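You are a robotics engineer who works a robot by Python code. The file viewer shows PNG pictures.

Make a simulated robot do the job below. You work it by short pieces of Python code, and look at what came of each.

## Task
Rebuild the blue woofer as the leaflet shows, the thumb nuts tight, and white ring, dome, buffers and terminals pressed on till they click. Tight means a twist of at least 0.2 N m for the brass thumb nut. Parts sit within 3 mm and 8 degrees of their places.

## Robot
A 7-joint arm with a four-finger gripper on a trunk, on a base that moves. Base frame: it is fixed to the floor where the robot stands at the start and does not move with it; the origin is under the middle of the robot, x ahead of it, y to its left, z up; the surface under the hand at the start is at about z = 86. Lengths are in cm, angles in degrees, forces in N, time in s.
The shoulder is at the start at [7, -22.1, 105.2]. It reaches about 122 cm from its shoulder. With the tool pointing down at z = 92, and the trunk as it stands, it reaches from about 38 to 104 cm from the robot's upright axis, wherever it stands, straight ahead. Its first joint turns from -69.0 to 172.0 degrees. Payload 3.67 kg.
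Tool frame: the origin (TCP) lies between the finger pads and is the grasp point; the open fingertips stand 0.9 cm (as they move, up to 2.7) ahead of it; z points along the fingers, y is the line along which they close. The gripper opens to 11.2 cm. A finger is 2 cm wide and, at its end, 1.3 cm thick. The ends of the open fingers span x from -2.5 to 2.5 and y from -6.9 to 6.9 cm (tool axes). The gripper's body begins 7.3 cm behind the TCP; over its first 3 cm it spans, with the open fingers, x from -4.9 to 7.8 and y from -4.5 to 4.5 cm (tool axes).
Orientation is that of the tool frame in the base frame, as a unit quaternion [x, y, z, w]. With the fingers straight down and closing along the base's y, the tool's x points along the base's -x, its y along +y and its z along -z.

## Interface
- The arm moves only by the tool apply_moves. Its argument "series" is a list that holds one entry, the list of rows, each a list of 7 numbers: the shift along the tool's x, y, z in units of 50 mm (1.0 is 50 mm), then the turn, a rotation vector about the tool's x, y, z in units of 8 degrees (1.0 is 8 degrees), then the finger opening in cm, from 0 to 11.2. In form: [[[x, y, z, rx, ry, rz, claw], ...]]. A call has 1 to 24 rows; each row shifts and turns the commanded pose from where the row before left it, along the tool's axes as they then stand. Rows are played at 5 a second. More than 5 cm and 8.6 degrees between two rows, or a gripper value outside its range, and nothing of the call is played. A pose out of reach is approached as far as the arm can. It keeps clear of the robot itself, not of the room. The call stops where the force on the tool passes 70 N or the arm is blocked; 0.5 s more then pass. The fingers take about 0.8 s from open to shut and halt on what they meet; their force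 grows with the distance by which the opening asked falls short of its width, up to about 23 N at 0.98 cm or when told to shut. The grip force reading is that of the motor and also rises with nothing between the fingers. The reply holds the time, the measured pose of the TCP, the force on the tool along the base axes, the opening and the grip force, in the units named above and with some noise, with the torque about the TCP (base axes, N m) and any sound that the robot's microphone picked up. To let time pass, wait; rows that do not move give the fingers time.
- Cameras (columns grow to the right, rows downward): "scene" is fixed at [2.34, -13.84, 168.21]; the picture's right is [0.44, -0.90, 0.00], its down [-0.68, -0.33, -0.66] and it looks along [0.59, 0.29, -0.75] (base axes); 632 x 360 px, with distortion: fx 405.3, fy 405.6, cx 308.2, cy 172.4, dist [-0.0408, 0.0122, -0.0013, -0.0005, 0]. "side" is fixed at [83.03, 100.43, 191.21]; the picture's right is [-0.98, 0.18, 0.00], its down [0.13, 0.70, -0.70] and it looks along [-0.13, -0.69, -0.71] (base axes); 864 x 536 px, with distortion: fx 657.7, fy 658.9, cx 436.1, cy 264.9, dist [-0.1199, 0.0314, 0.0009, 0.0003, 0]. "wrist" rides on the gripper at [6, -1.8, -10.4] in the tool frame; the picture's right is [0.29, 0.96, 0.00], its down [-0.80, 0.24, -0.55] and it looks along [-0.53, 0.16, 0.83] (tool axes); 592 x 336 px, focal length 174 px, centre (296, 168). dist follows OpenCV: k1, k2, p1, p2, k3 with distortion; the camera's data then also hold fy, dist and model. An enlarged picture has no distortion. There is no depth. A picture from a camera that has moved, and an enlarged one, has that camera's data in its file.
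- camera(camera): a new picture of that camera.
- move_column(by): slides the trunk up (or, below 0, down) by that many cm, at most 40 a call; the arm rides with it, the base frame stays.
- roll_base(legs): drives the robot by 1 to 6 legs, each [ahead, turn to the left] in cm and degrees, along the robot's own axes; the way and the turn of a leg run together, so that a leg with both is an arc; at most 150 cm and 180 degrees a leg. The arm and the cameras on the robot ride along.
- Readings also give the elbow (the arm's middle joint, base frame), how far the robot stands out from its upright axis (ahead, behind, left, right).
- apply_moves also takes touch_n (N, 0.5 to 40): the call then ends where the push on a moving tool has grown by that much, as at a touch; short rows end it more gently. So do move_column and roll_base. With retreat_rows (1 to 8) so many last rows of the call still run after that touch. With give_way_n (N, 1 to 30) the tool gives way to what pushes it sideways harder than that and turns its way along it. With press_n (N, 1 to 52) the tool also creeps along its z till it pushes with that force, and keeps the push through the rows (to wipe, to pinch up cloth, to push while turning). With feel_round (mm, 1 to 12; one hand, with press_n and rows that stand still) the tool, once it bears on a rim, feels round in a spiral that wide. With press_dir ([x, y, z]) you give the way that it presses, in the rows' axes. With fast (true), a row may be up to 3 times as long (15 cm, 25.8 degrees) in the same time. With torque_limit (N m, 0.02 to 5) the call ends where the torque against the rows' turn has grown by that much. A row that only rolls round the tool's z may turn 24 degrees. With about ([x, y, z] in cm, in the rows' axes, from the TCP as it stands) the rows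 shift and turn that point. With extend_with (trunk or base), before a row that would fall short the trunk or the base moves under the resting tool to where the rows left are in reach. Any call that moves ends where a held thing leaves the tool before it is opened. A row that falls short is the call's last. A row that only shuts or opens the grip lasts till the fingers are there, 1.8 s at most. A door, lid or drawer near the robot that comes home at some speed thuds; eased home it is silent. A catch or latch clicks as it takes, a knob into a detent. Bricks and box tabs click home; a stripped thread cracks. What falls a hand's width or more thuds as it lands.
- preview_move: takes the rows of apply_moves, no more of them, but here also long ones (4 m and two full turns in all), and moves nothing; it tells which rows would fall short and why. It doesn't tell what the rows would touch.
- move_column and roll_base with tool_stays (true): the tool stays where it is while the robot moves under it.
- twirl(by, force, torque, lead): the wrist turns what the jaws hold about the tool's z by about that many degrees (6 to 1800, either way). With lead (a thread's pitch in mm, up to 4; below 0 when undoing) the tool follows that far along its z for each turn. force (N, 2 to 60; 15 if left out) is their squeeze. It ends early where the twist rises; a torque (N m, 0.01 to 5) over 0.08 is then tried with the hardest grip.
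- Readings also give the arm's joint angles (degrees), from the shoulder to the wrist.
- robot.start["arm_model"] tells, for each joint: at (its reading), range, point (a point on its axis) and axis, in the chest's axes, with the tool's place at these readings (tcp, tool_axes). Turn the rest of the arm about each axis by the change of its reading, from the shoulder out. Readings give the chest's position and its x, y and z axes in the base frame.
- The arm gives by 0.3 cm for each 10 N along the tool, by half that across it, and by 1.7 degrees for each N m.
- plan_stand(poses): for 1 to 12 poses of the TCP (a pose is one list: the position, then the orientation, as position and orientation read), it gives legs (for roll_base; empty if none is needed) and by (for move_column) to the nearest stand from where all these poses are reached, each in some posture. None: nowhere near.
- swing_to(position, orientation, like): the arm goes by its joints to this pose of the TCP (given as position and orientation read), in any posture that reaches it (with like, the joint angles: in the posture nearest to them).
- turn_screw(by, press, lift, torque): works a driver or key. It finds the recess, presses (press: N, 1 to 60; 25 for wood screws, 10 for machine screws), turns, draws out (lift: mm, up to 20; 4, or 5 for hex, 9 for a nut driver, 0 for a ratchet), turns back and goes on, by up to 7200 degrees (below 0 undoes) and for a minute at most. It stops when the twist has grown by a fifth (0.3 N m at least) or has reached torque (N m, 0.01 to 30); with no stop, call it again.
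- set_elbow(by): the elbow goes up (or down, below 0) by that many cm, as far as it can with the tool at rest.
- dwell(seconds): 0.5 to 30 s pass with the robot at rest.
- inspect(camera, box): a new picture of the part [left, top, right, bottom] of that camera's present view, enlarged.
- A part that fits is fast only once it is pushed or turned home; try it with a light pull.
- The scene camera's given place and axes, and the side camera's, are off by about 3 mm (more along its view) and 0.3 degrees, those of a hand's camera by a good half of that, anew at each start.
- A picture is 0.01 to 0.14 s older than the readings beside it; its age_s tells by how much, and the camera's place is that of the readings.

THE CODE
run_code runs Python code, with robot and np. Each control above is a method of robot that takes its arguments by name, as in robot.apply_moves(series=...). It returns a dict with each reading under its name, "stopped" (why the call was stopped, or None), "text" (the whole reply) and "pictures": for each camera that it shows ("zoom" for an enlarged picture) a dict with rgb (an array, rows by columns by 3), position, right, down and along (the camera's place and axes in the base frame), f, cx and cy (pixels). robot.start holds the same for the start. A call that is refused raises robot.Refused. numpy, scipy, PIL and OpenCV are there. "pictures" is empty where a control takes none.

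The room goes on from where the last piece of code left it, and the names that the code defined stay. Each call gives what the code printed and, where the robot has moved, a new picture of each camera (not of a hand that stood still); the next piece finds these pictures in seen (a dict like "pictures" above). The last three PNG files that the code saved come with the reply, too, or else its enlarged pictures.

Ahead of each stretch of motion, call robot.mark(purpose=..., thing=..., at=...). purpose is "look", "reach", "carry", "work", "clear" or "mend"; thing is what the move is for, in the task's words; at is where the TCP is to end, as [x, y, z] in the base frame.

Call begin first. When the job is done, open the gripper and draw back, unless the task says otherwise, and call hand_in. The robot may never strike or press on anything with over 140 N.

Request:
begin()

```text
The code runs in /workdir/runs/start0.
t: 0.0
position: [62.75, -0.66, 123.89]
orientation: [0.0, 1.0, -0.001, 0.0]
wrist_force: [-1.0, -0.3, 0.0]
torque: [0.0, 0.03, -0.01]
grip_width: 11.19
grasp_force: 0.0
joint angles: [169.4, -0.5, 24.1, 96.1, -4.0, -74.1, 24.9]
elbow: [19.86, -19.89, 155.79]
trunk travel left (down, up): [-50.0, 34.0]
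robot x, y, heading: [0.15, -0.06, 0.0]
stands out: [68.6, 28.0, 30.0, 30.0]
chest position: [-0.03, -0.14, 105.26]
chest axes: [[1.0, 0.0, -0.0001], [0.0, 1.0, 0.0002], [0.0001, -0.0002, 1.0]]
at 0 s; pictures: scene, wrist, side
```

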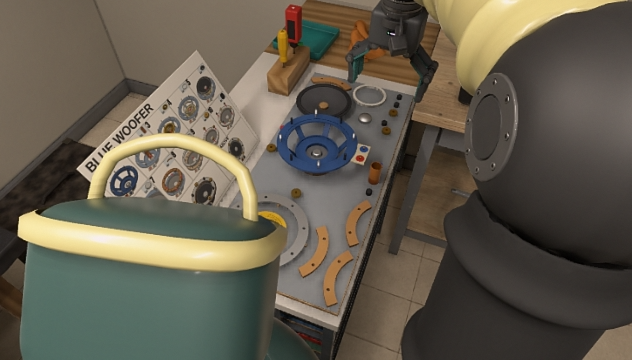

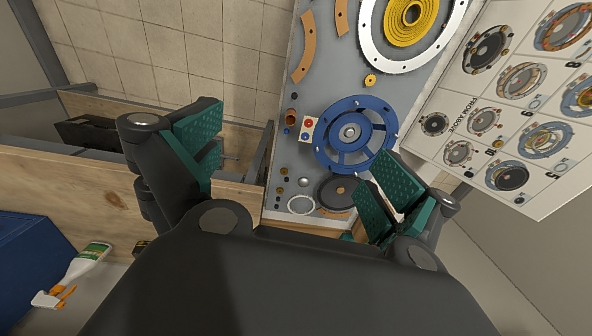

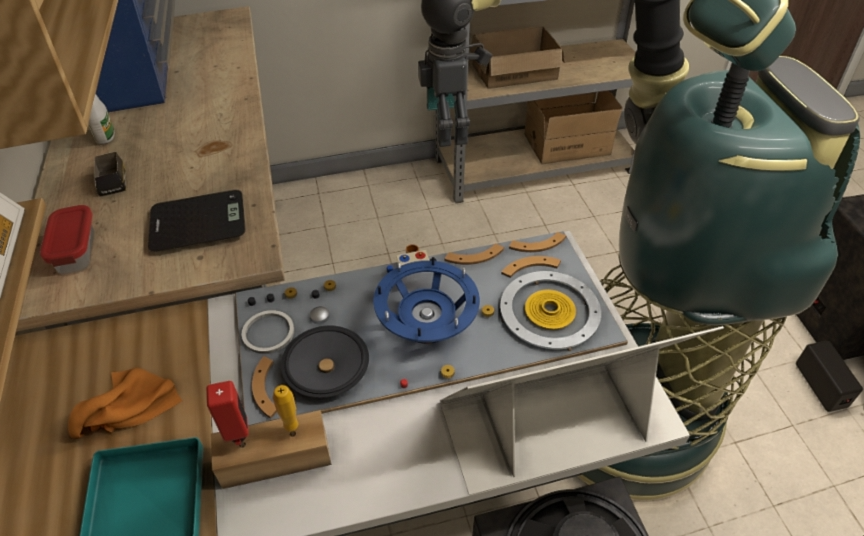

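```python
from PIL import Image
import cv2, json
print(robot.start.keys())
print(robot.start['arm_model'])
for k,p in robot.start['pictures'].items():
    print(k,{a:b for a,b in p.items() if a!='rgb'}, p['rgb'].shape)
r=robot.inspect(camera='scene',box=[70,40,270,220])
print(r['text'])
p=r['pictures']['zoom']; print(p['rgb'].shape, {a:b for a,b in p.items() if a!='rgb'})
Image.fromarray(p['rgb']).save('a.png')
r=robot.inspect(camera='wrist',box=[392,0,592,230])
p=r['pictures']['zoom']; print(p['rgb'].shape)
Image.fromarray(p['rgb']).save('b.png')
```

```text
dict_keys(['stopped', 'text', 't', 'position', 'orientation', 'wrist_force', 'torque', 'grip_width', 'grasp_force', 'joint angles', 'elbow', 'trunk travel left (down, up)', 'robot x, y, heading', 'stands out', 'chest position', 'chest axes', 'pictures', 'arm_model'])
{'at': [169.43, -0.46, 24.13, 96.11, -4.05, -74.07, 24.95], 'range': [[-66.0, 170.0], [-23.0, 147.0], [-147.0, 147.0], [2.0, 144.0], [-164.0, 164.0], [-115.0, 115.0], [-172.0, 172.0]], 'point': [[6.99, -13.6, 0.01], [6.99, -22.13, 0.01], [9.85, -22.0, 15.35], [19.8, -20.21, 50.51], [34.21, -13.79, 49.8], [62.67, -0.56, 40.85], [62.67, -0.56, 35.35]], 'axis': [[0.0, -1.0, 0.0002], [0.983, 0.0, -0.1833], [0.1833, 0.0082, 0.983], [-0.4031, 0.9126, 0.0676], [0.872, 0.4055, -0.2743], [0.4217, -0.9067, 0.0003], [0.0002, -0.0002, -1.0]], 'slides': [False, False, False, False, False, False, False], 'tcp': [62.67, -0.56, 18.7], 'tool_axes': [[-1.0, 0.0, -0.0002], [0.0, 1.0, -0.0002], [0.0002, -0.0002, -1.0]]}
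scene {'position': array([  2.34, -13.84, 168.21]), 'right': array([ 0.443 , -0.8965,  0.    ]), 'down': array([-0.6761, -0.334 , -0.6568]), 'along': array([ 0.5888,  0.2909, -0.7541]), 'f': 405.3, 'cx': 308.2, 'cy': 172.4, 'fy': 405.6, 'dist': array([-0.0408,  0.0122, -0.0013, -0.0005,  0.    ]), 'model': 'radial', 'age_s': 0.046} (360, 632, 3)
wrist {'position': array([ 56.66,  -2.42, 134.26]), 'right': array([-2.883e-01,  9.575e-01, -6.000e-04]), 'down': array([0.7972, 0.2404, 0.5537]), 'along': array([ 0.5303,  0.1591, -0.8327]), 'f': 174.2, 'cx': 296.0, 'cy': 168.0, 'age_s': 0.041} (336, 592, 3)
side {'position': array([ 83.03, 100.43, 191.21]), 'right': array([-0.9835,  0.1811,  0.    ]), 'down': array([ 0.1291,  0.7009, -0.7015]), 'along': array([-0.1271, -0.6899, -0.7127]), 'f': 657.7, 'cx': 436.1, 'cy': 264.9, 'fy': 658.9, 'dist': array([-0.1199,  0.0314,  0.0009,  0.0003,  0.    ]), 'model': 'radial', 'age_s': 0.021} (536, 864, 3)
1.96 times; it has an f, cx and cy of its own
(357, 632, 3) {'position': array([  2.34, -13.84, 168.21]), 'right': array([ 0.443 , -0.8965,  0.    ]), 'down': array([-0.6761, -0.334 , -0.6568]), 'along': array([ 0.5888,  0.2909, -0.7541]), 'f': 794.0, 'cx': 590.0, 'cy': 262.5, 'age_s': 0.046}
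(336, 592, 3)
at 0 s; pictures: a.png, b.png
```

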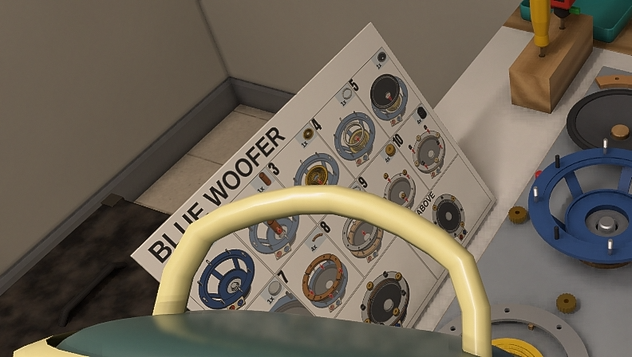

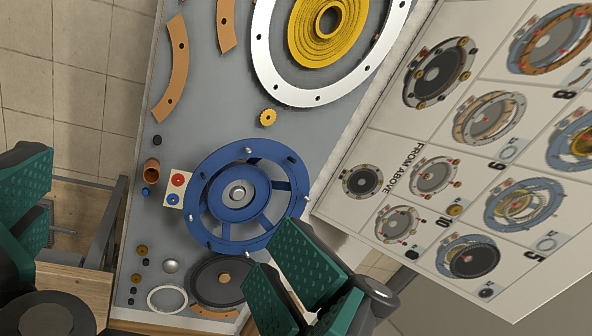

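```python
import time
def zoom(cam,box):
    r=robot.inspect(camera=cam,box=[float(b) for b in box])
    return r['pictures']['zoom']
def save(img,name):
    if isinstance(img,dict): img=img['rgb']
    Image.fromarray(np.ascontiguousarray(img)).save(name)
SZ={'scene':(632,360),'side':(864,536),'wrist':(592,336)}
def mosaic(cam,box,s=6):
    # undistorted mosaic in zoom camera
    W,H=SZ[cam]
    tw,th=W/s,H/s
    x0,y0,x1,y1=box
    nx=int(np.ceil((x1-x0)/(tw*0.85))); ny=int(np.ceil((y1-y0)/(th*0.85)))
    tiles=[]
    for j in range(ny):
        for i in range(nx):
            cx=x0+(i+.5)*(x1-x0)/nx; cy=y0+(j+.5)*(y1-y0)/ny
            cx=np.clip(cx,tw/2,W-tw/2); cy=np.clip(cy,th/2,H-th/2)
            tiles.append(zoom(cam,[cx-tw/2,cy-th/2,cx+tw/2,cy+th/2]))
    f=float(np.median([t['f'] for t in tiles]))
    # normalised extents
    ex=np.array([[(-t['cx'])/t['f'],(-t['cy'])/t['f'],(t['rgb'].shape[1]-1-t['cx'])/t['f'],(t['rgb'].shape[0]-1-t['cy'])/t['f']] for t in tiles])
    a0,b0=ex[:,0].min(),ex[:,1].min(); a1,b1=ex[:,2].max(),ex[:,3].max()
    OW,OH=int((a1-a0)*f)+1,int((b1-b0)*f)+1
    cx,cy=-a0*f,-b0*f
    acc=np.zeros((OH,OW,3),np.float32); wt=np.zeros((OH,OW),np.float32)
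    for t in tiles:
        k=f/t['f']
        M=np.array([[k,0,cx-k*t['cx']],[0,k,cy-k*t['cy']]])
        h,w=t['rgb'].shape[:2]
        ww=np.minimum(np.minimum(np.arange(w),np.arange(w)[::-1])[None,:],np.minimum(np.arange(h),np.arange(h)[::-1])[:,None]).astype(np.float32)
        ww=np.clip(ww,0,30)
        im=cv2.warpAffine(t['rgb'].astype(np.float32),M,(OW,OH),flags=cv2.INTER_CUBIC,borderMode=cv2.BORDER_REPLICATE)
        w2=cv2.warpAffine(ww,M,(OW,OH))
        acc+=im*w2[...,None]; wt+=w2
    out=np.clip(acc/np.maximum(wt,1e-6)[...,None],0,255).astype(np.uint8)
    p={k:v for k,v in tiles[0].items()}
    p.update(rgb=out,f=f,cx=cx,cy=cy)
    return p
t=time.time()
mw=mosaic('wrist',[395,0,592,225])
print(time.time()-t, mw['rgb'].shape, mw['f'])
save(mw,'a.png')
ms=mosaic('scene',[70,45,265,210])
print(time.time()-t, ms['rgb'].shape, ms['f'])
save(ms,'b.png')
```

```text
14.91943359375 (1382, 1280, 3) 1044.9
30.54616951942444 (1098, 1414, 3) 2385.3
at 0 s; pictures: a.png, b.png
```

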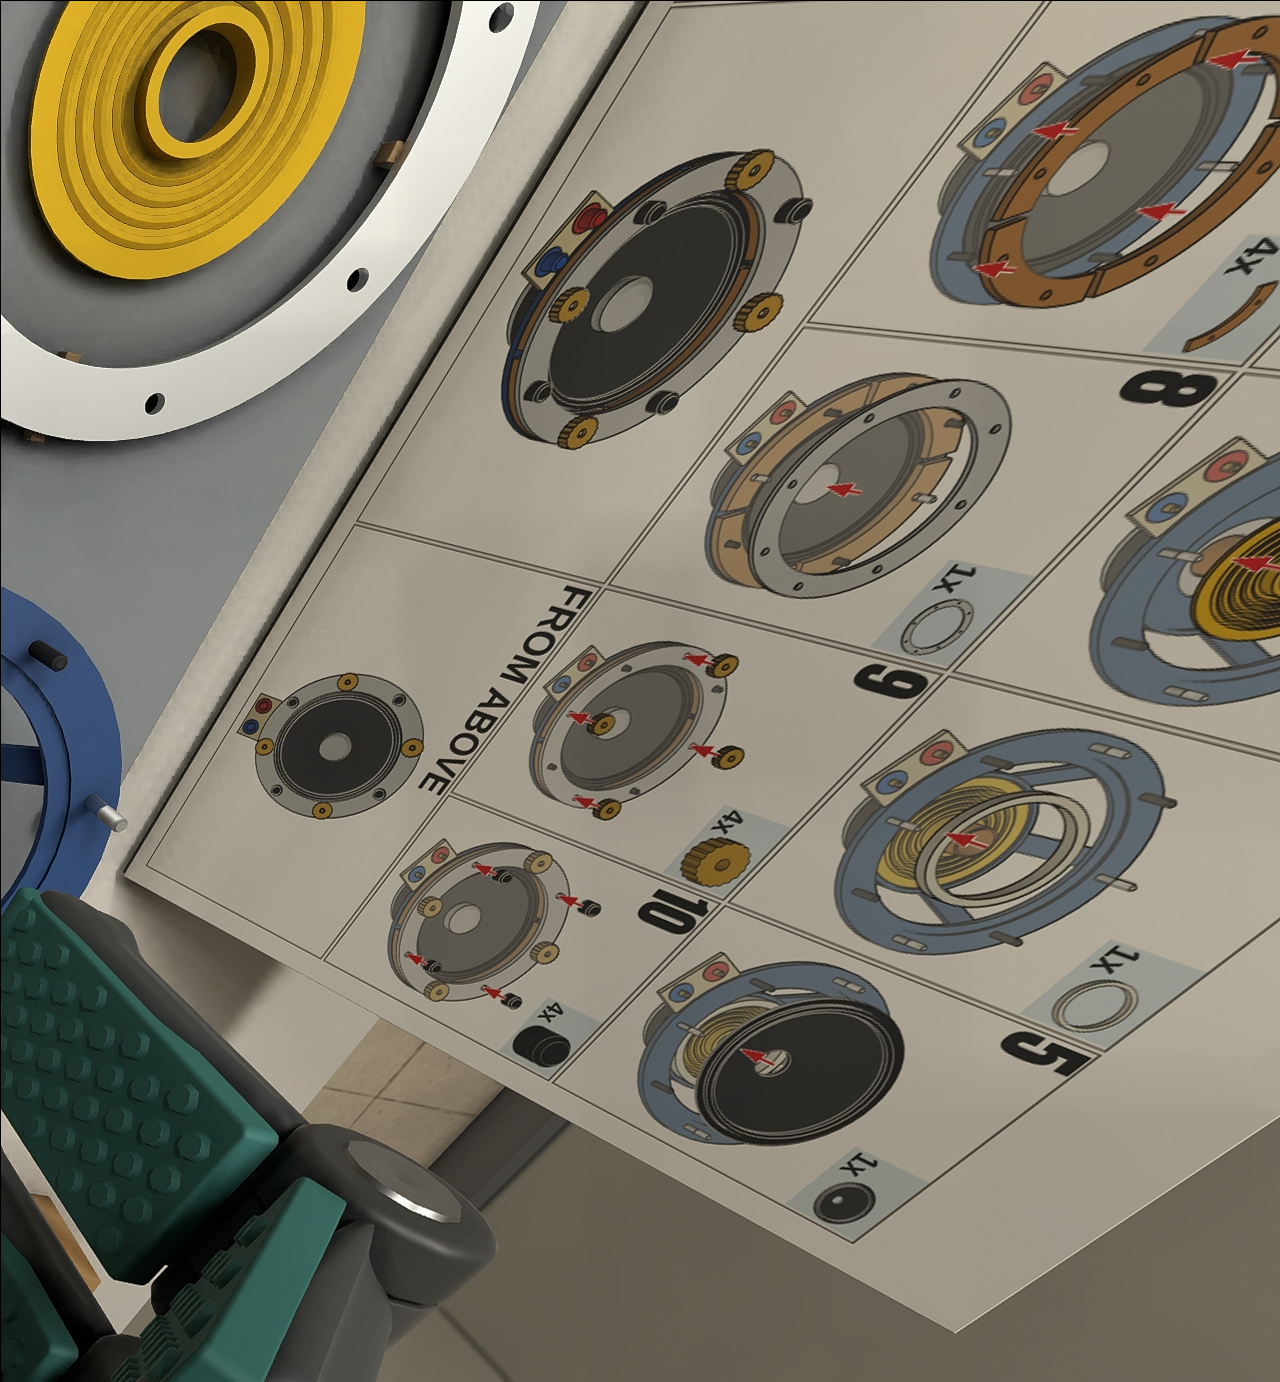

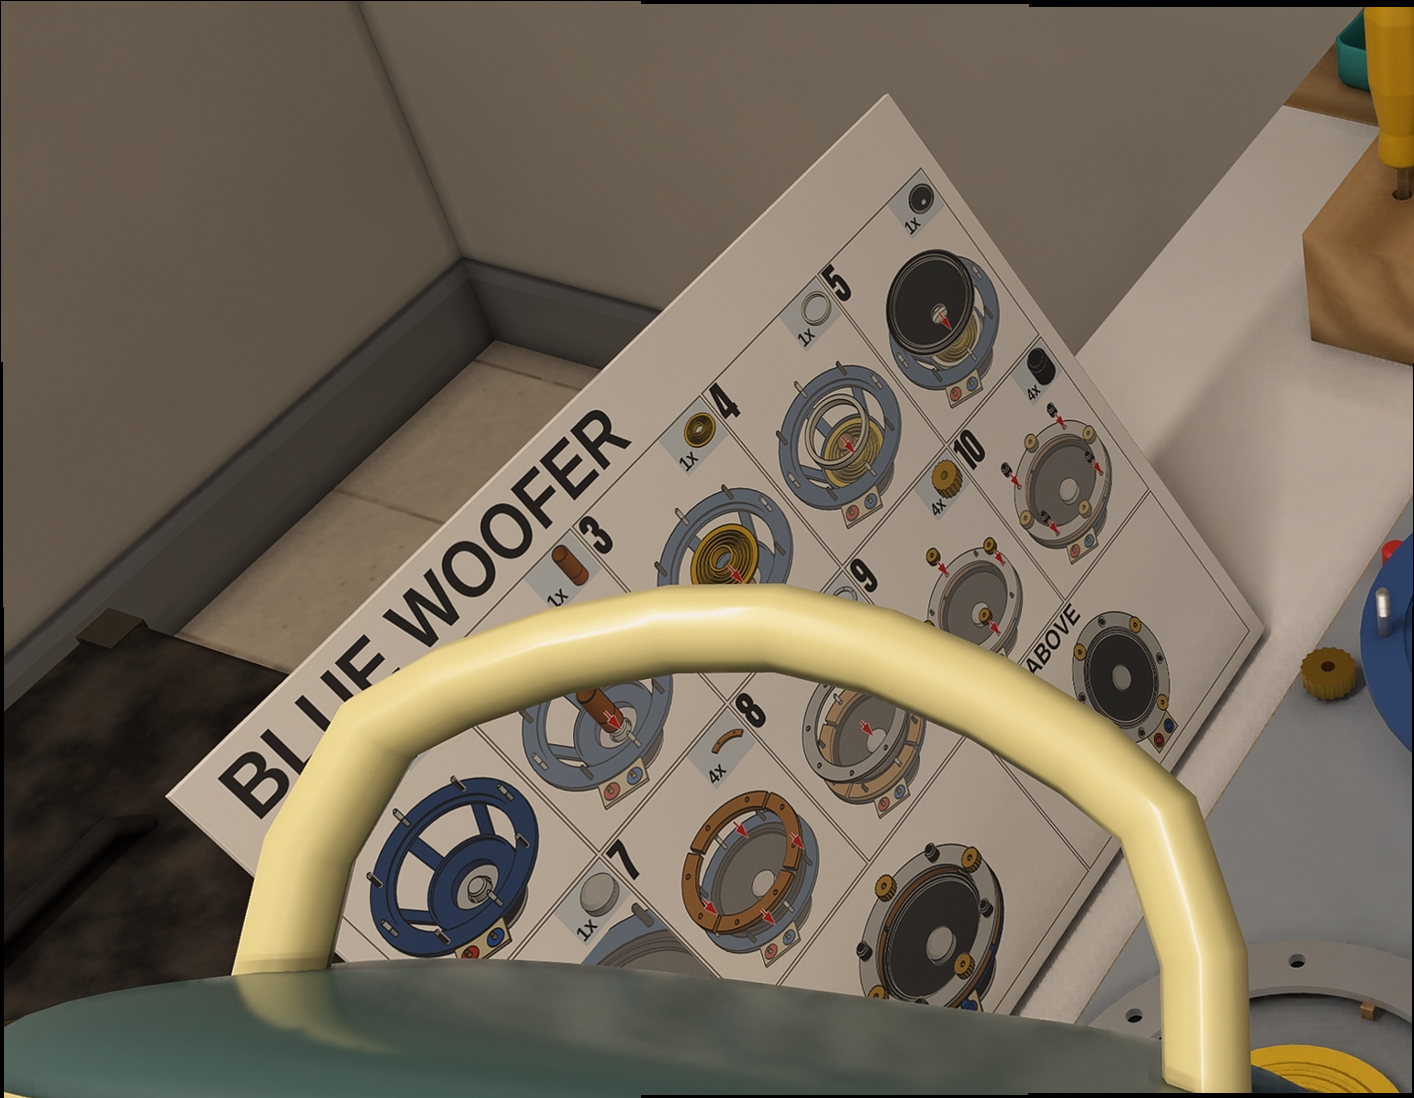

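```python
S0=mosaic('side',[225,220,635,430])
save(S0,'a.png')
C0=mosaic('scene',[245,65,420,320])
save(C0,'b.png')
W0=mosaic('wrist',[262,0,470,235])
save(W0,'c.png')
print(S0['rgb'].shape, C0['rgb'].shape, W0['rgb'].shape)
```

```text
(1379, 2717, 3) (1575, 1163, 3) (1436, 1423, 3)
at 0 s; pictures: b.png, c.png
```

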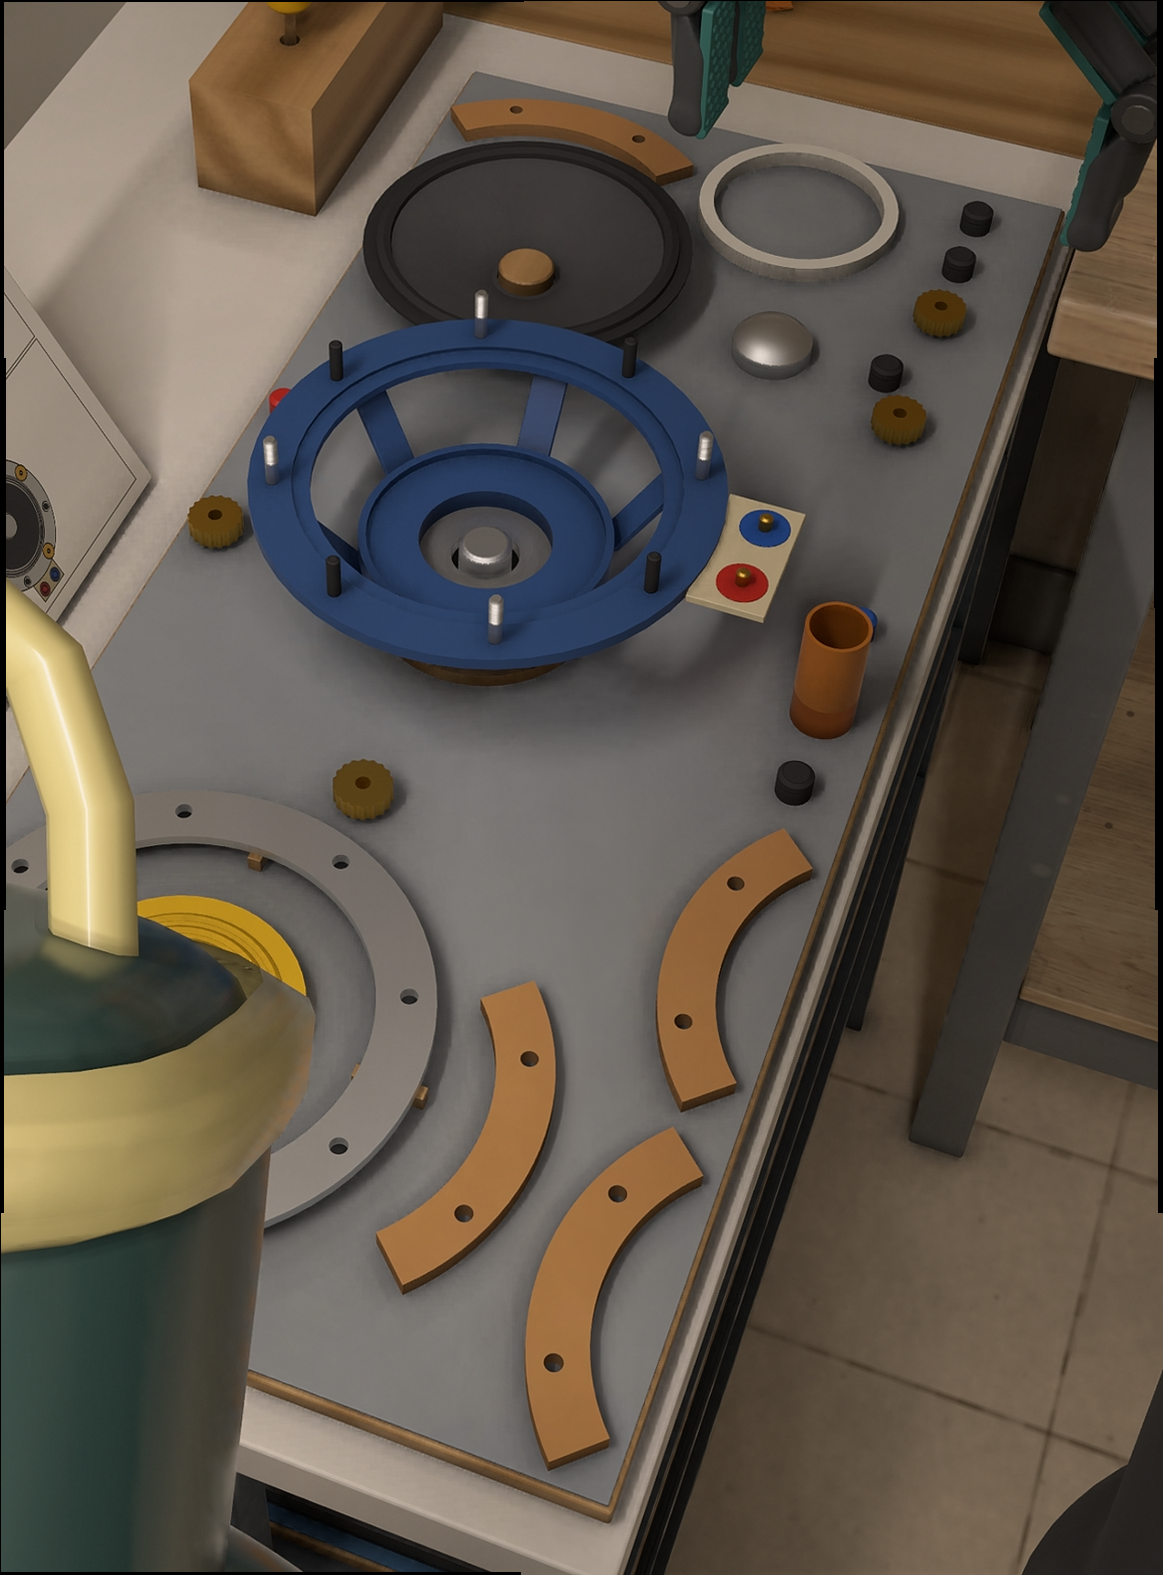

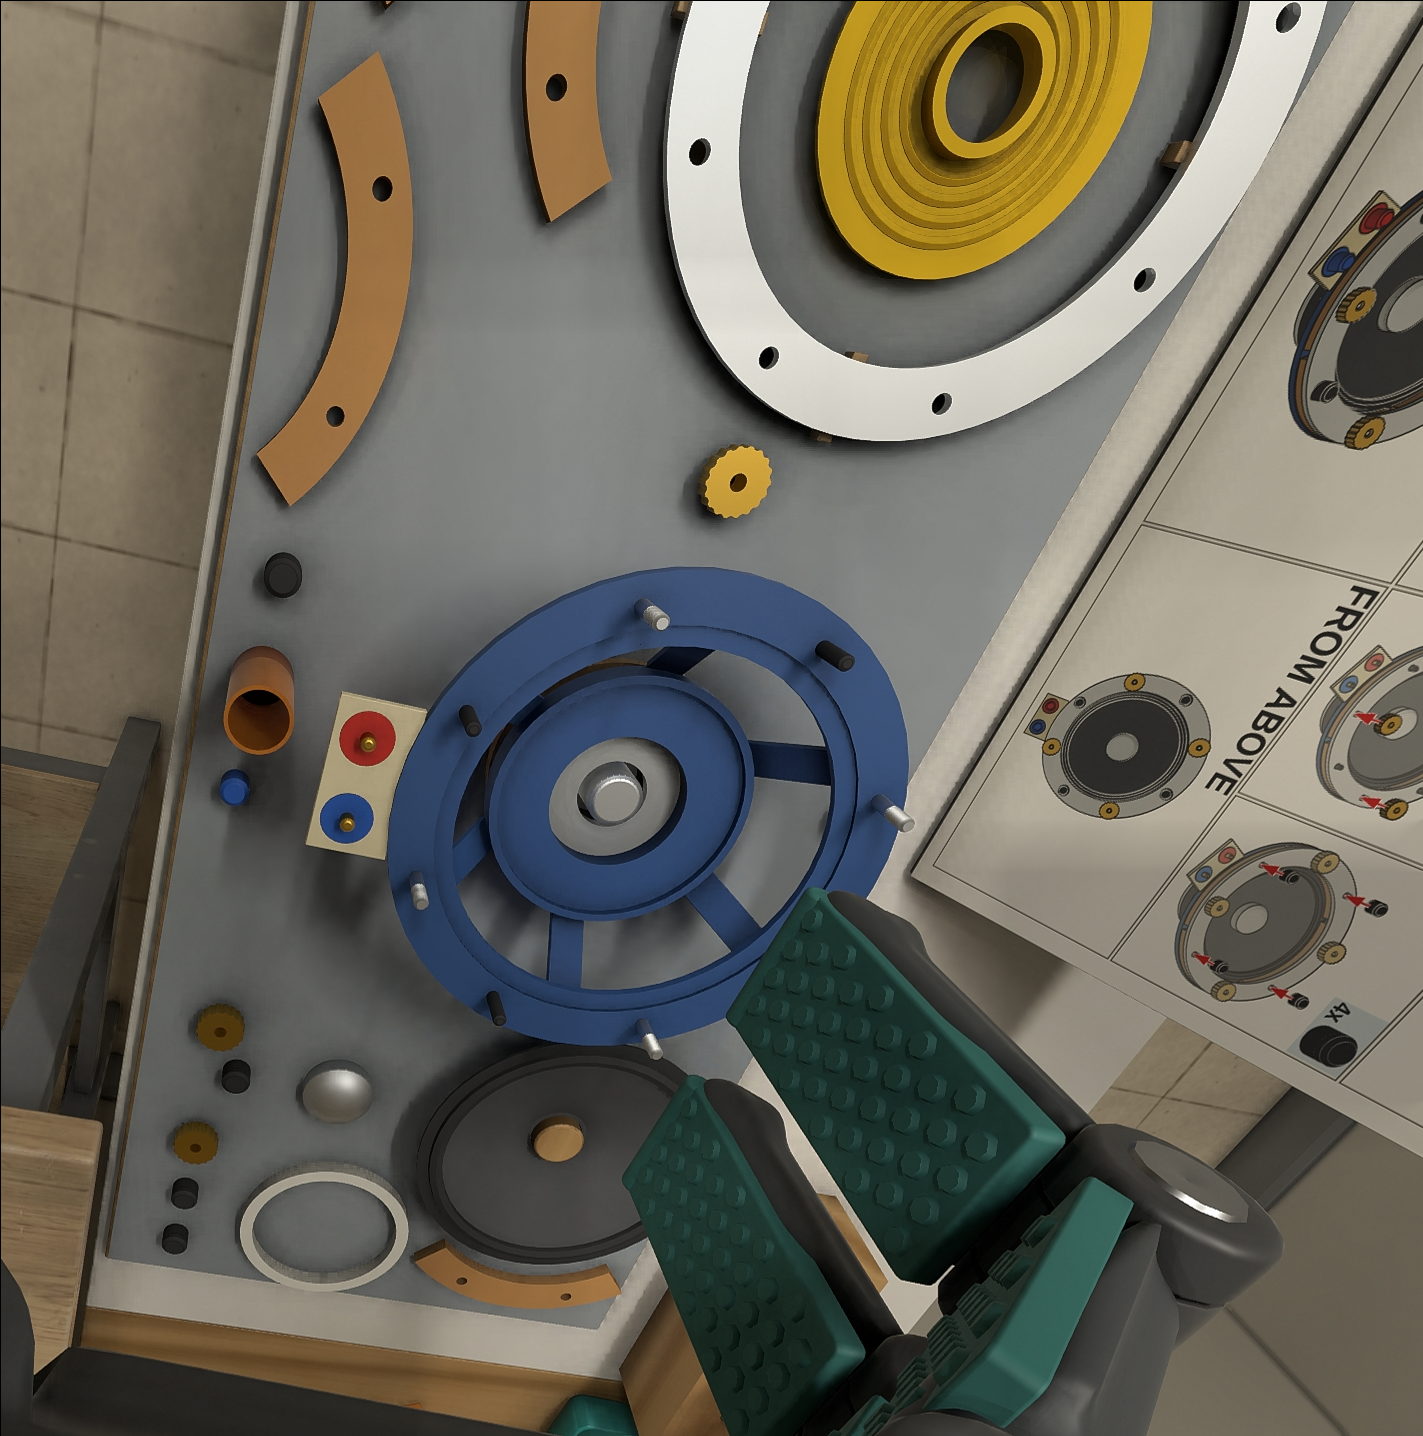

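View /workdir/runs/start0/a.png

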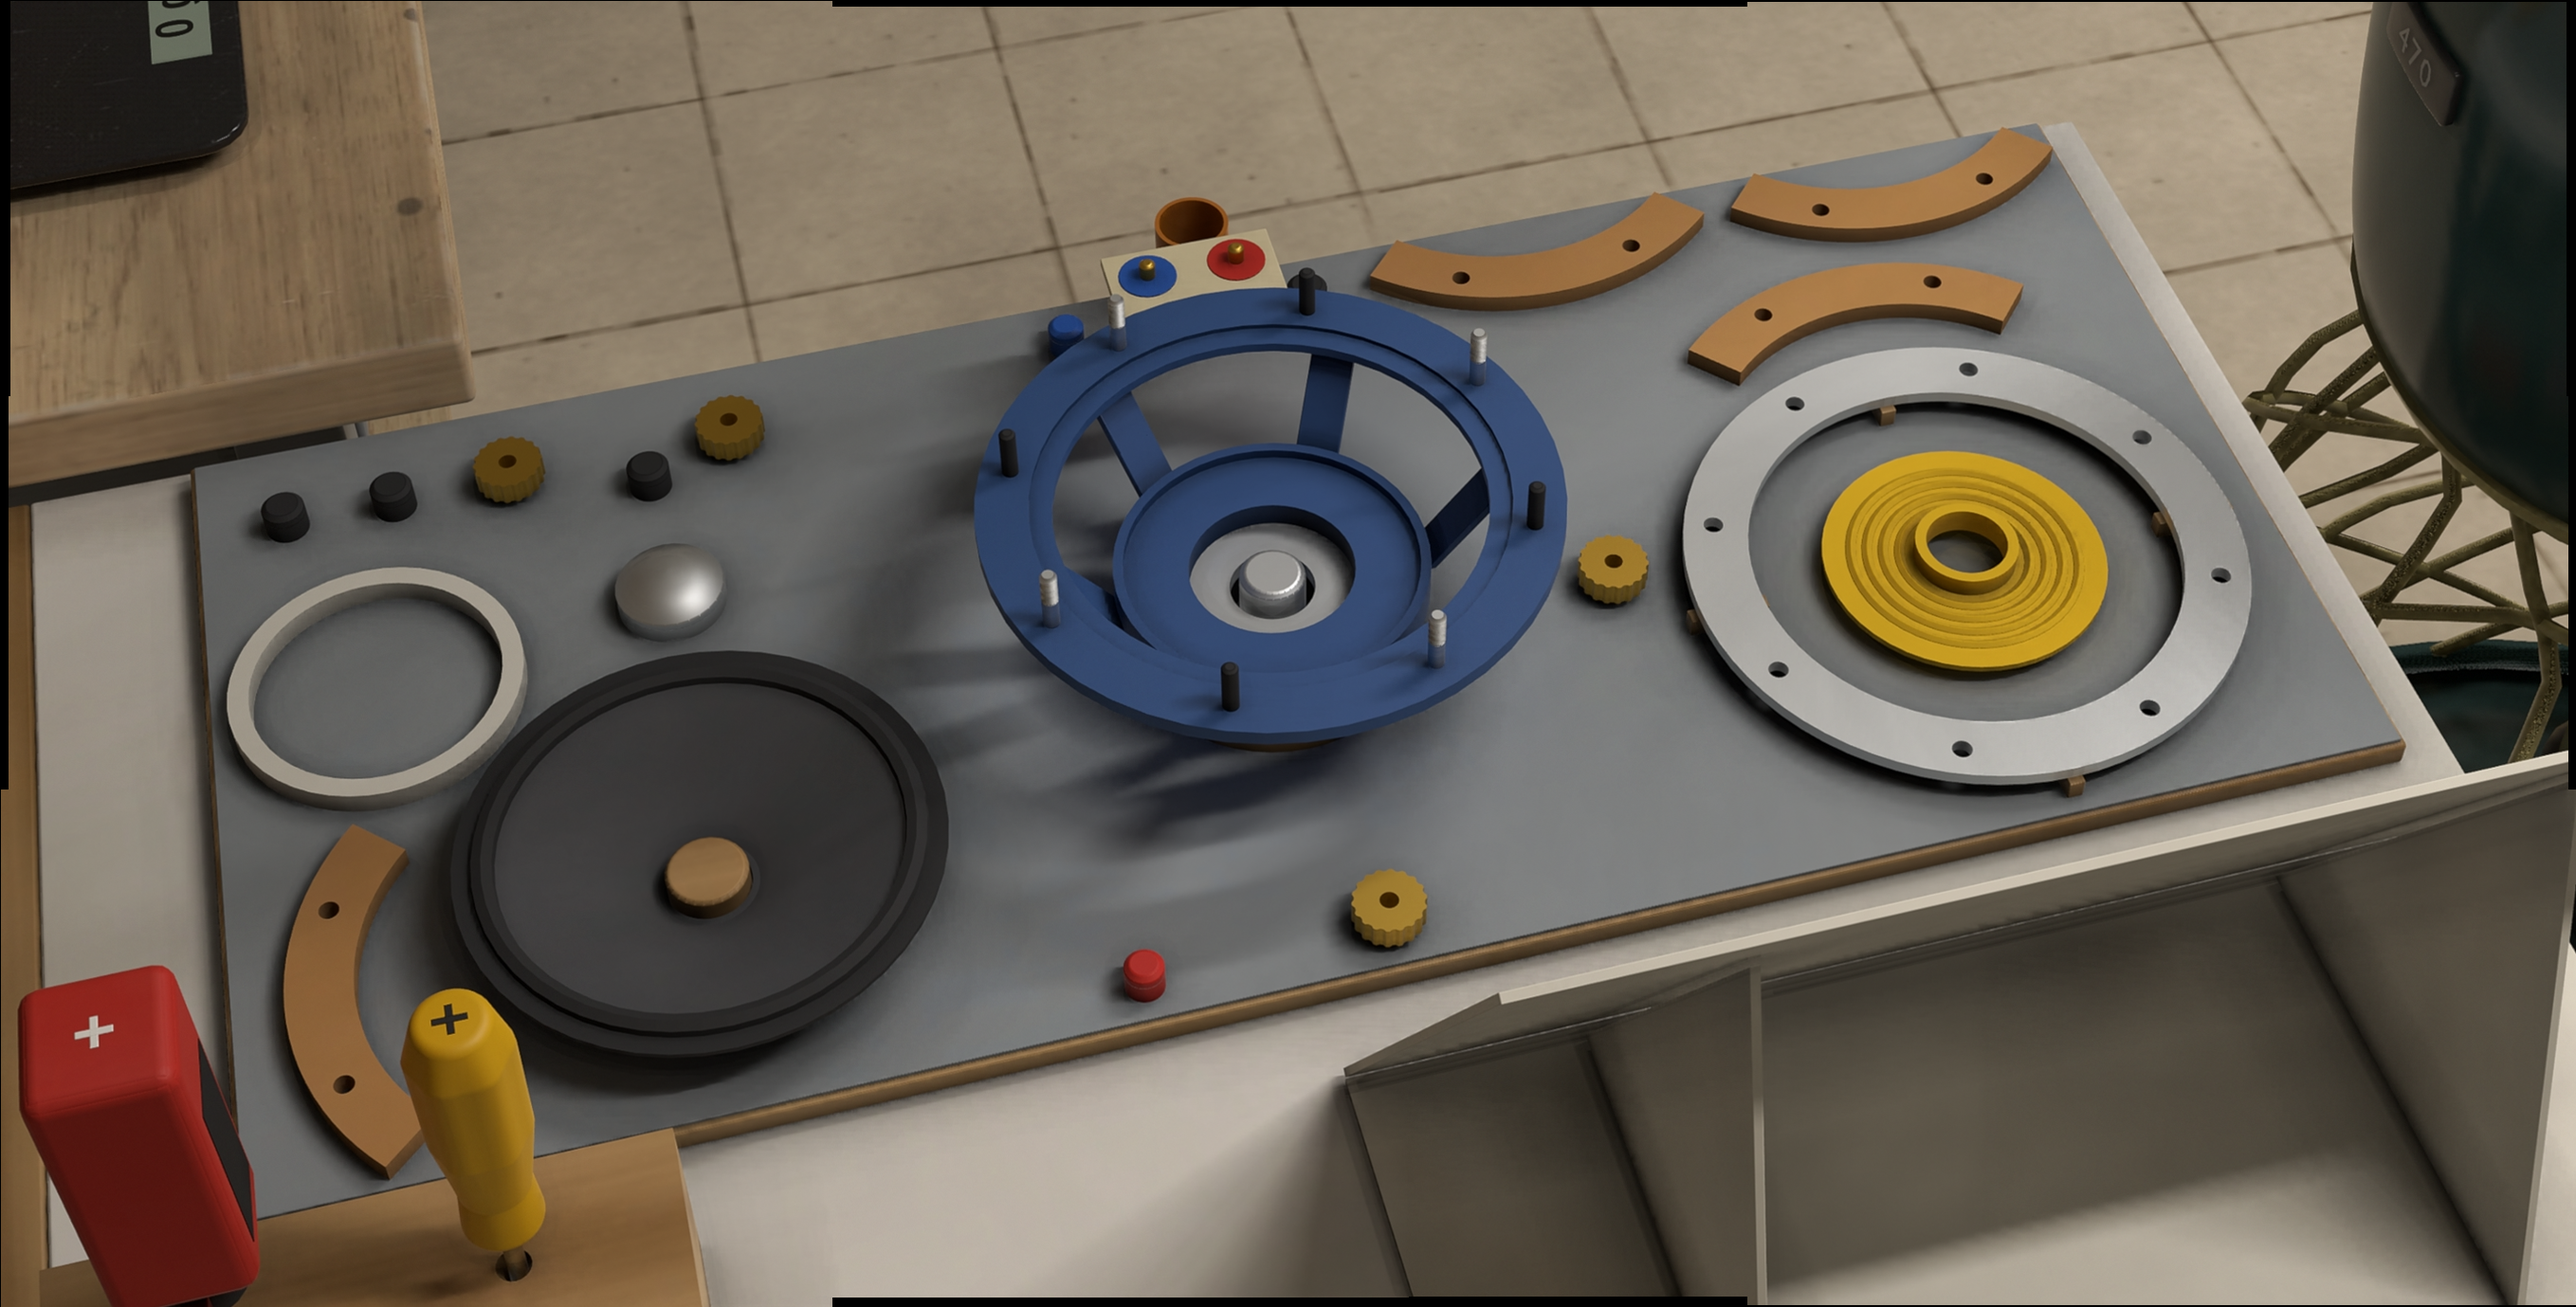

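```python
G1=mosaic('side',[400,30,520,160]); save(G1,'a.png')
G2=mosaic('scene',[335,0,450,110]); save(G2,'b.png')
G3=mosaic('wrist',[100,80,480,280],s=3); save(G3,'c.png')
```

```text
at 0 s; pictures: a.png, b.png, c.png
```

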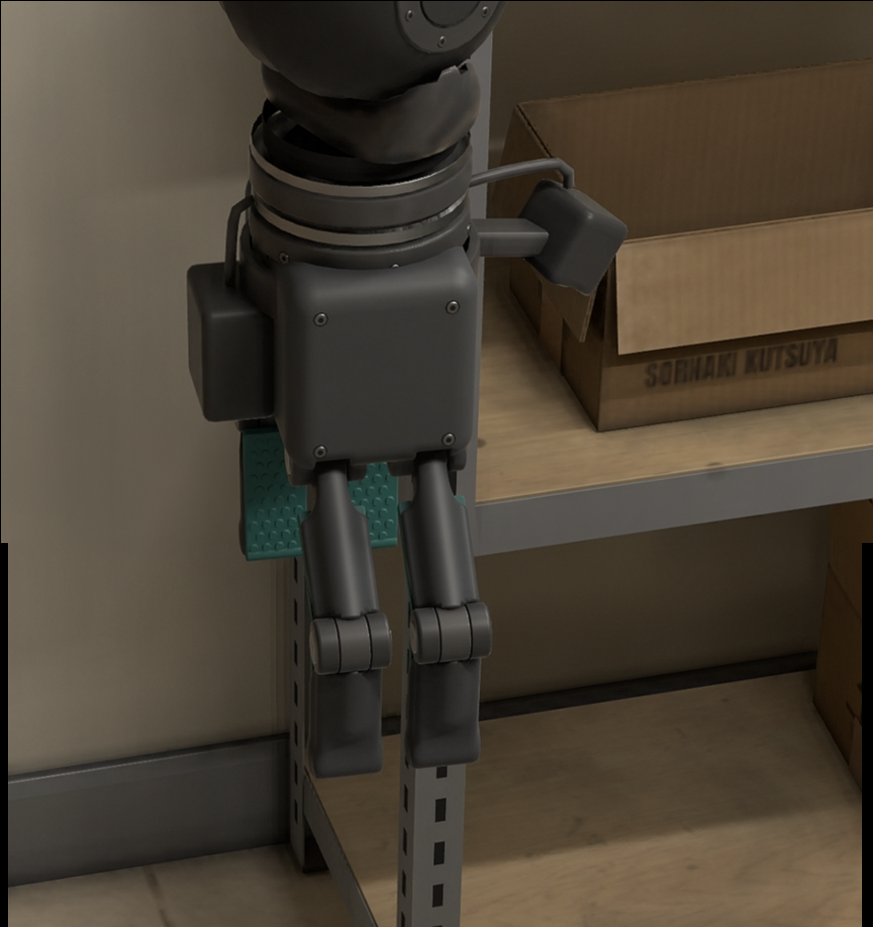

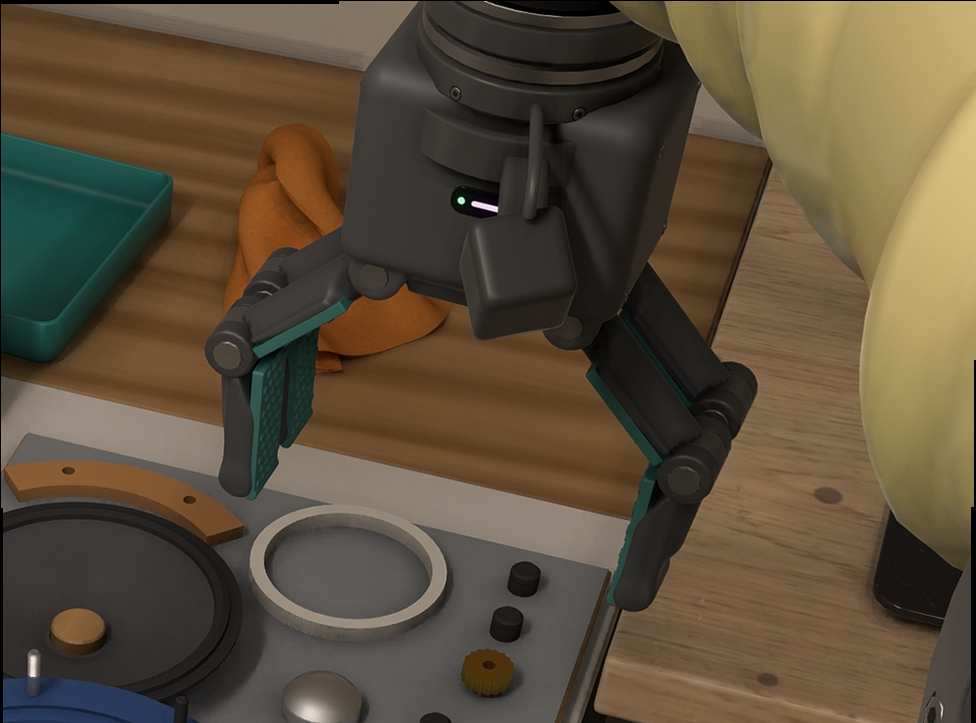

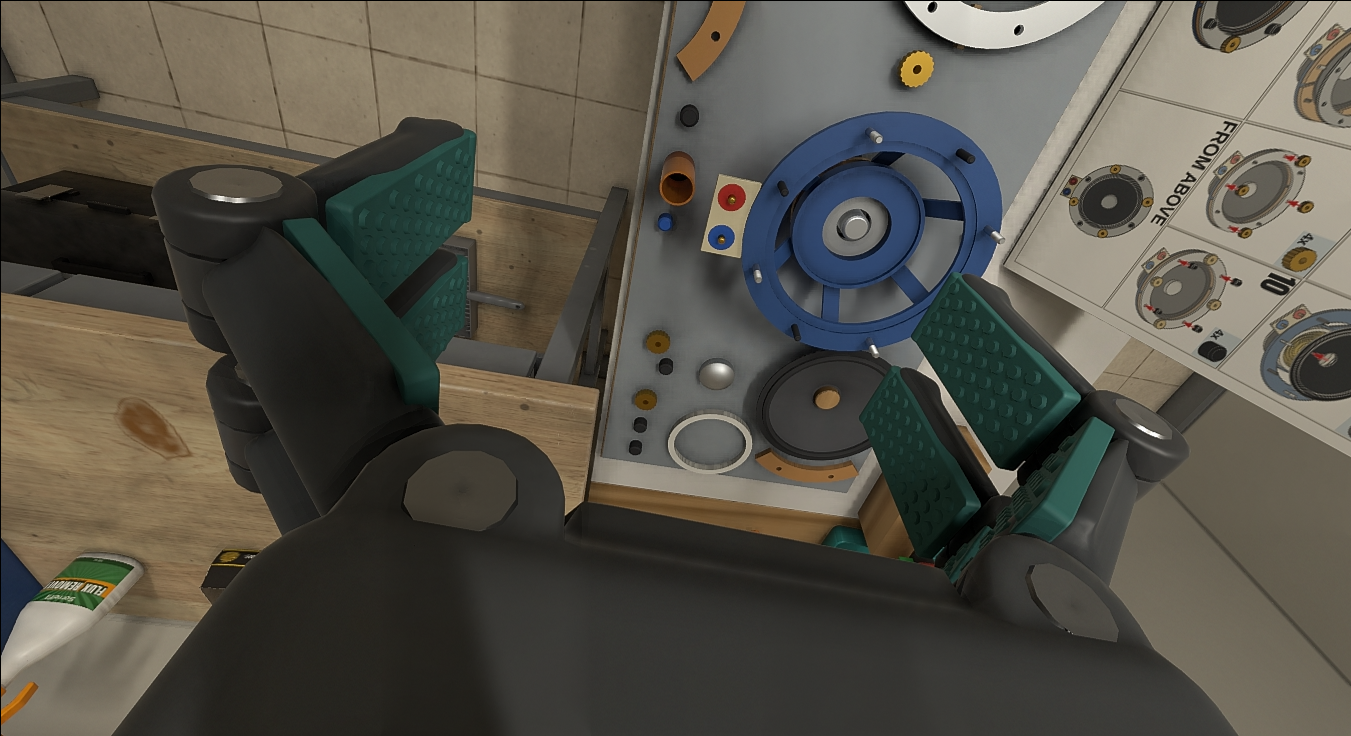

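```python
from scipy.spatial.transform import Rotation as Rot
from scipy.optimize import least_squares
np.set_printoptions(precision=3,suppress=True,linewidth=160)
def camR(p):
    R=np.array([p['right'],p['down'],p['along']],float).T
    u,s,vt=np.linalg.svd(R); return u@vt
def proj(p,X,d=None):
    R=camR(p); c=np.array(p['position'],float)
    if d is not None:
        c=c+R@d[:3]; R=R@Rot.from_rotvec(d[3:6]).as_matrix()
    Y=(np.atleast_2d(X)-c)@R
    return np.stack([p['cx']+p['f']*Y[:,0]/Y[:,2],p['cy']+p['f']*Y[:,1]/Y[:,2]],1)
def ray(p,uv,d=None):
    R=camR(p); c=np.array(p['position'],float)
    if d is not None:
        c=c+R@d[:3]; R=R@Rot.from_rotvec(d[3:6]).as_matrix()
    uv=np.atleast_2d(np.array(uv,float))
    v=np.stack([(uv[:,0]-p['cx'])/p['f'],(uv[:,1]-p['cy'])/p['f'],np.ones(len(uv))],1)@R.T
    return c,v/np.linalg.norm(v,axis=1,keepdims=True)
def onz(p,uv,z,d=None):
    c,v=ray(p,uv,d); return c+v*((z-c[2])/v[:,2])[:,None]
def tri(obs):
    A=np.zeros((3,3)); b=np.zeros(3)
    for p,uv,d in obs:
        c,v=ray(p,uv,d); v=v[0]; M=np.eye(3)-np.outer(v,v); A+=M; b+=M@c
    return np.linalg.solve(A,b)
k=2717/2576
pts={
'sA':((1116,299),(706,436),(421,903)),'sB':((1479,332),(496,600),(662,622)),'sC':((1437,614),(270,440),(906,825)),'sD':((1048,575),(481,294),(656,1052)),
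'bAB':((1307,272),(653,556),(473,728)),'bBC':((1536,485),(333,560),(846,662)),'bCD':((1230,666),(336,345),None),'bDA':((1007,433),(630,341),(499,1019)),
'a1a':((1461,278),(736,883),(335,416)),'a1b':((1631,245),(683,1021),(382,188)),
'a2a':((1820,210),(618,1193),None),'a2b':((1984,179),(553,1362),None),
'a3a':((1763,315),(529,1058),(556,87)),'a3b':((1932,282),(464,1213),None),
'a4a':((328,910),(638,139),(462,1281)),'a4b':((344,1084),(516,110),(566,1297)),
'r1':((1713,524),(184,811),(941,403)),'r2':((1795,403),(341,862),(768,357)),'r3':((1968,369),(409,997),(700,151)),'r4':((2142,437),(339,1146),None),
'r8':((1778,669),(20,866),(1144,280)),'r7':((1962,749),None,(1287,17)),
'n1':((1613,561),(362,783),(738,482)),'n2':((1389,900),(214,515),None),'n3':((729,420),(899,413),(220,1032)),'n4':((507,461),(940,306),(195,1146)),
'pole':((1272,572),(486,544),(617,799)),'tr':((1236,248),(744,571),(368,745)),'tb':((1147,264),(766,518),(347,825)),
'post':((708,866),(526,267),(559,1143)),
}
cams=[S0,C0,W0]
OB={n:[(i,np.array(uv,float)*(k if i==0 else 1)) for i,uv in enumerate(v) if uv is not None] for n,v in pts.items()}
names=list(OB)
X0=np.array([tri([(cams[i],uv,None) for i,uv in OB[n]]) for n in names])
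sig=np.array([[.3,.3,.45]+[np.radians(.3)]*3]*2+[[.17,.17,.2]+[np.radians(.17)]*3])
def res(x):
    D=x[:18].reshape(3,6); X=x[18:].reshape(-1,3); r=[]
    for n,Xn in zip(names,X):
        for i,uv in OB[n]: r+=list((proj(cams[i],Xn,D[i])[0]-uv)/1.0)
    return np.r_[r,(D/sig).ravel()]
s=least_squares(res,np.r_[np.zeros(18),X0.ravel()],loss='soft_l1')
D=s.x[:18].reshape(3,6); X=dict(zip(names,s.x[18:].reshape(-1,3)))
print(D[:,:3],np.degrees(D[:,3:]))
for n in names: print(n,X[n],[np.round(proj(cams[i],X[n],D[i])[0]-uv,1) for i,uv in OB[n]])
```

```text
[[ 0.162  0.001 -0.148]
 [ 0.187 -0.117  0.077]
 [ 0.011 -0.022  0.028]] [[-0.201 -0.23  -0.217]
 [-0.397  0.215  0.238]
 [-0.041 -0.142  0.088]]
sA [74.001  8.043 97.224] [array([0.1, 0.2]), array([-0.1, -0.4]), array([-0.3, -0.2])]
sB [61.494 12.066 97.334] [array([0.3, 0.2]), array([-0.4, -0.9]), array([-0.8, -0.3])]
sC [65.551 24.515 97.303] [array([-0.6, -0.2]), array([-0.3,  0.5]), array([ 0.3, -0.1])]
sD [78.019 20.511 97.229] [array([ 0.1, -0.1]), array([-0.2,  1. ]), array([-0.1,  1.4])]
bAB [66.916  7.477 96.795] [array([0.3, 0.1]), array([0.4, 0.1]), array([0.1, 0.3])]
bBC [60.946 19.121 96.848] [array([ 0.5, -0.1]), array([-0.3, -0.1]), array([-0.5,  0.3])]
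bCD [72.596 25.072 96.787] [array([-0.4, -0.3]), array([-0.6,  0.4])]
bDA [78.598 13.434 96.764] [array([0.3, 0.2]), array([0.5, 0.3]), array([0.1, 0.6])]
a1a [59.435  0.06  87.857] [array([ 0. , -0.3]), array([-0.4,  0.4]), array([-0.1,  0.4])]
a1b [52.337 -0.505 87.912] [array([ 0.5, -0.1]), array([0.1, 0.2]), array([-0. ,  0.4])]
a2a [44.35  -1.14  87.905] [array([-0.3, -0.2]), array([-0.3,  0.2])]
a2b [37.258 -1.691 87.923] [array([0.1, 0.1]), array([ 0.1, -0.1])]
a3a [48.145  4.212 87.915] [array([ 0.1, -0.6]), array([-0.1,  0.8]), array([0.3, 0.6])]
a3b [41.09   3.644 87.93 ] [array([-0.5, -0.3]), array([-0.5,  0.2])]
a4a [103.532  22.944  87.738] [array([-0.1, -0.1]), array([-0.2, -0.1]), array([-0.1, -0.2])]
a4b [102.95   30.022  87.739] [array([-0.5, -0.4]), array([-0.7,  0.1]), array([ 0.1, -0.7])]
r1 [52.852 19.316 93.348] [array([46.7,  0.8]), array([ 53.3, -59.4]), array([-0.2, -0.2])]
r2 [51.285 12.411 92.013] [array([-50.2,   1. ]), array([33.5, -0.4]), array([  1.6, -78.2])]
r3 [47.862  8.898 89.527] [array([-171.4,    1.5]), array([ 7.7, -0.5]), array([  1.2, -29.3])]
r4 [36.941 15.205 90.477] [array([-5.1, -0.5]), array([-210.4,    0.6])]
r8 [47.547 24.954 90.957] [array([171.2,   0.7]), array([ 33.2, -32.1]), array([-0.3, -0.3])]
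r7 [39.441 26.849 87.035] [array([210.9,  -0.4]), array([-0.3,  0.7])]
n1 [57.009 15.974 88.38 ] [array([0.1, 0. ]), array([0.2, 0.1]), array([0.2, 0.1])]
n2 [67.97  29.327 88.373] [array([-0.4, -0.2]), array([-0.6,  0.3])]
n3 [88.606  3.02  88.234] [array([-0.2, -0.1]), array([ 0.3, -0.1]), array([ 0.6, -0.5])]
n4 [96.985  3.664 88.213] [array([0.4, 0.3]), array([1. , 0.2]), array([0.4, 1.2])]
pole [69.751 16.292 90.769] [array([ 0.5, -0. ]), array([-0.8, -0. ]), array([-1.4,  0.5])]
tr [69.082  4.255 95.299] [array([-0.8, -0.5]), array([-1.1,  0.4]), array([-0. , -0.2])]
tb [72.444  4.515 95.271] [array([-0.1,  0.1]), array([-0. , -0.5]), array([-0.1, -0.5])]
post [90.632 23.742 88.202] [array([0.2, 0.2]), array([ 0.3, -0.4]), array([-0.2, -0.1])]
at 0 s; pictures: none, as the robot has not moved
```

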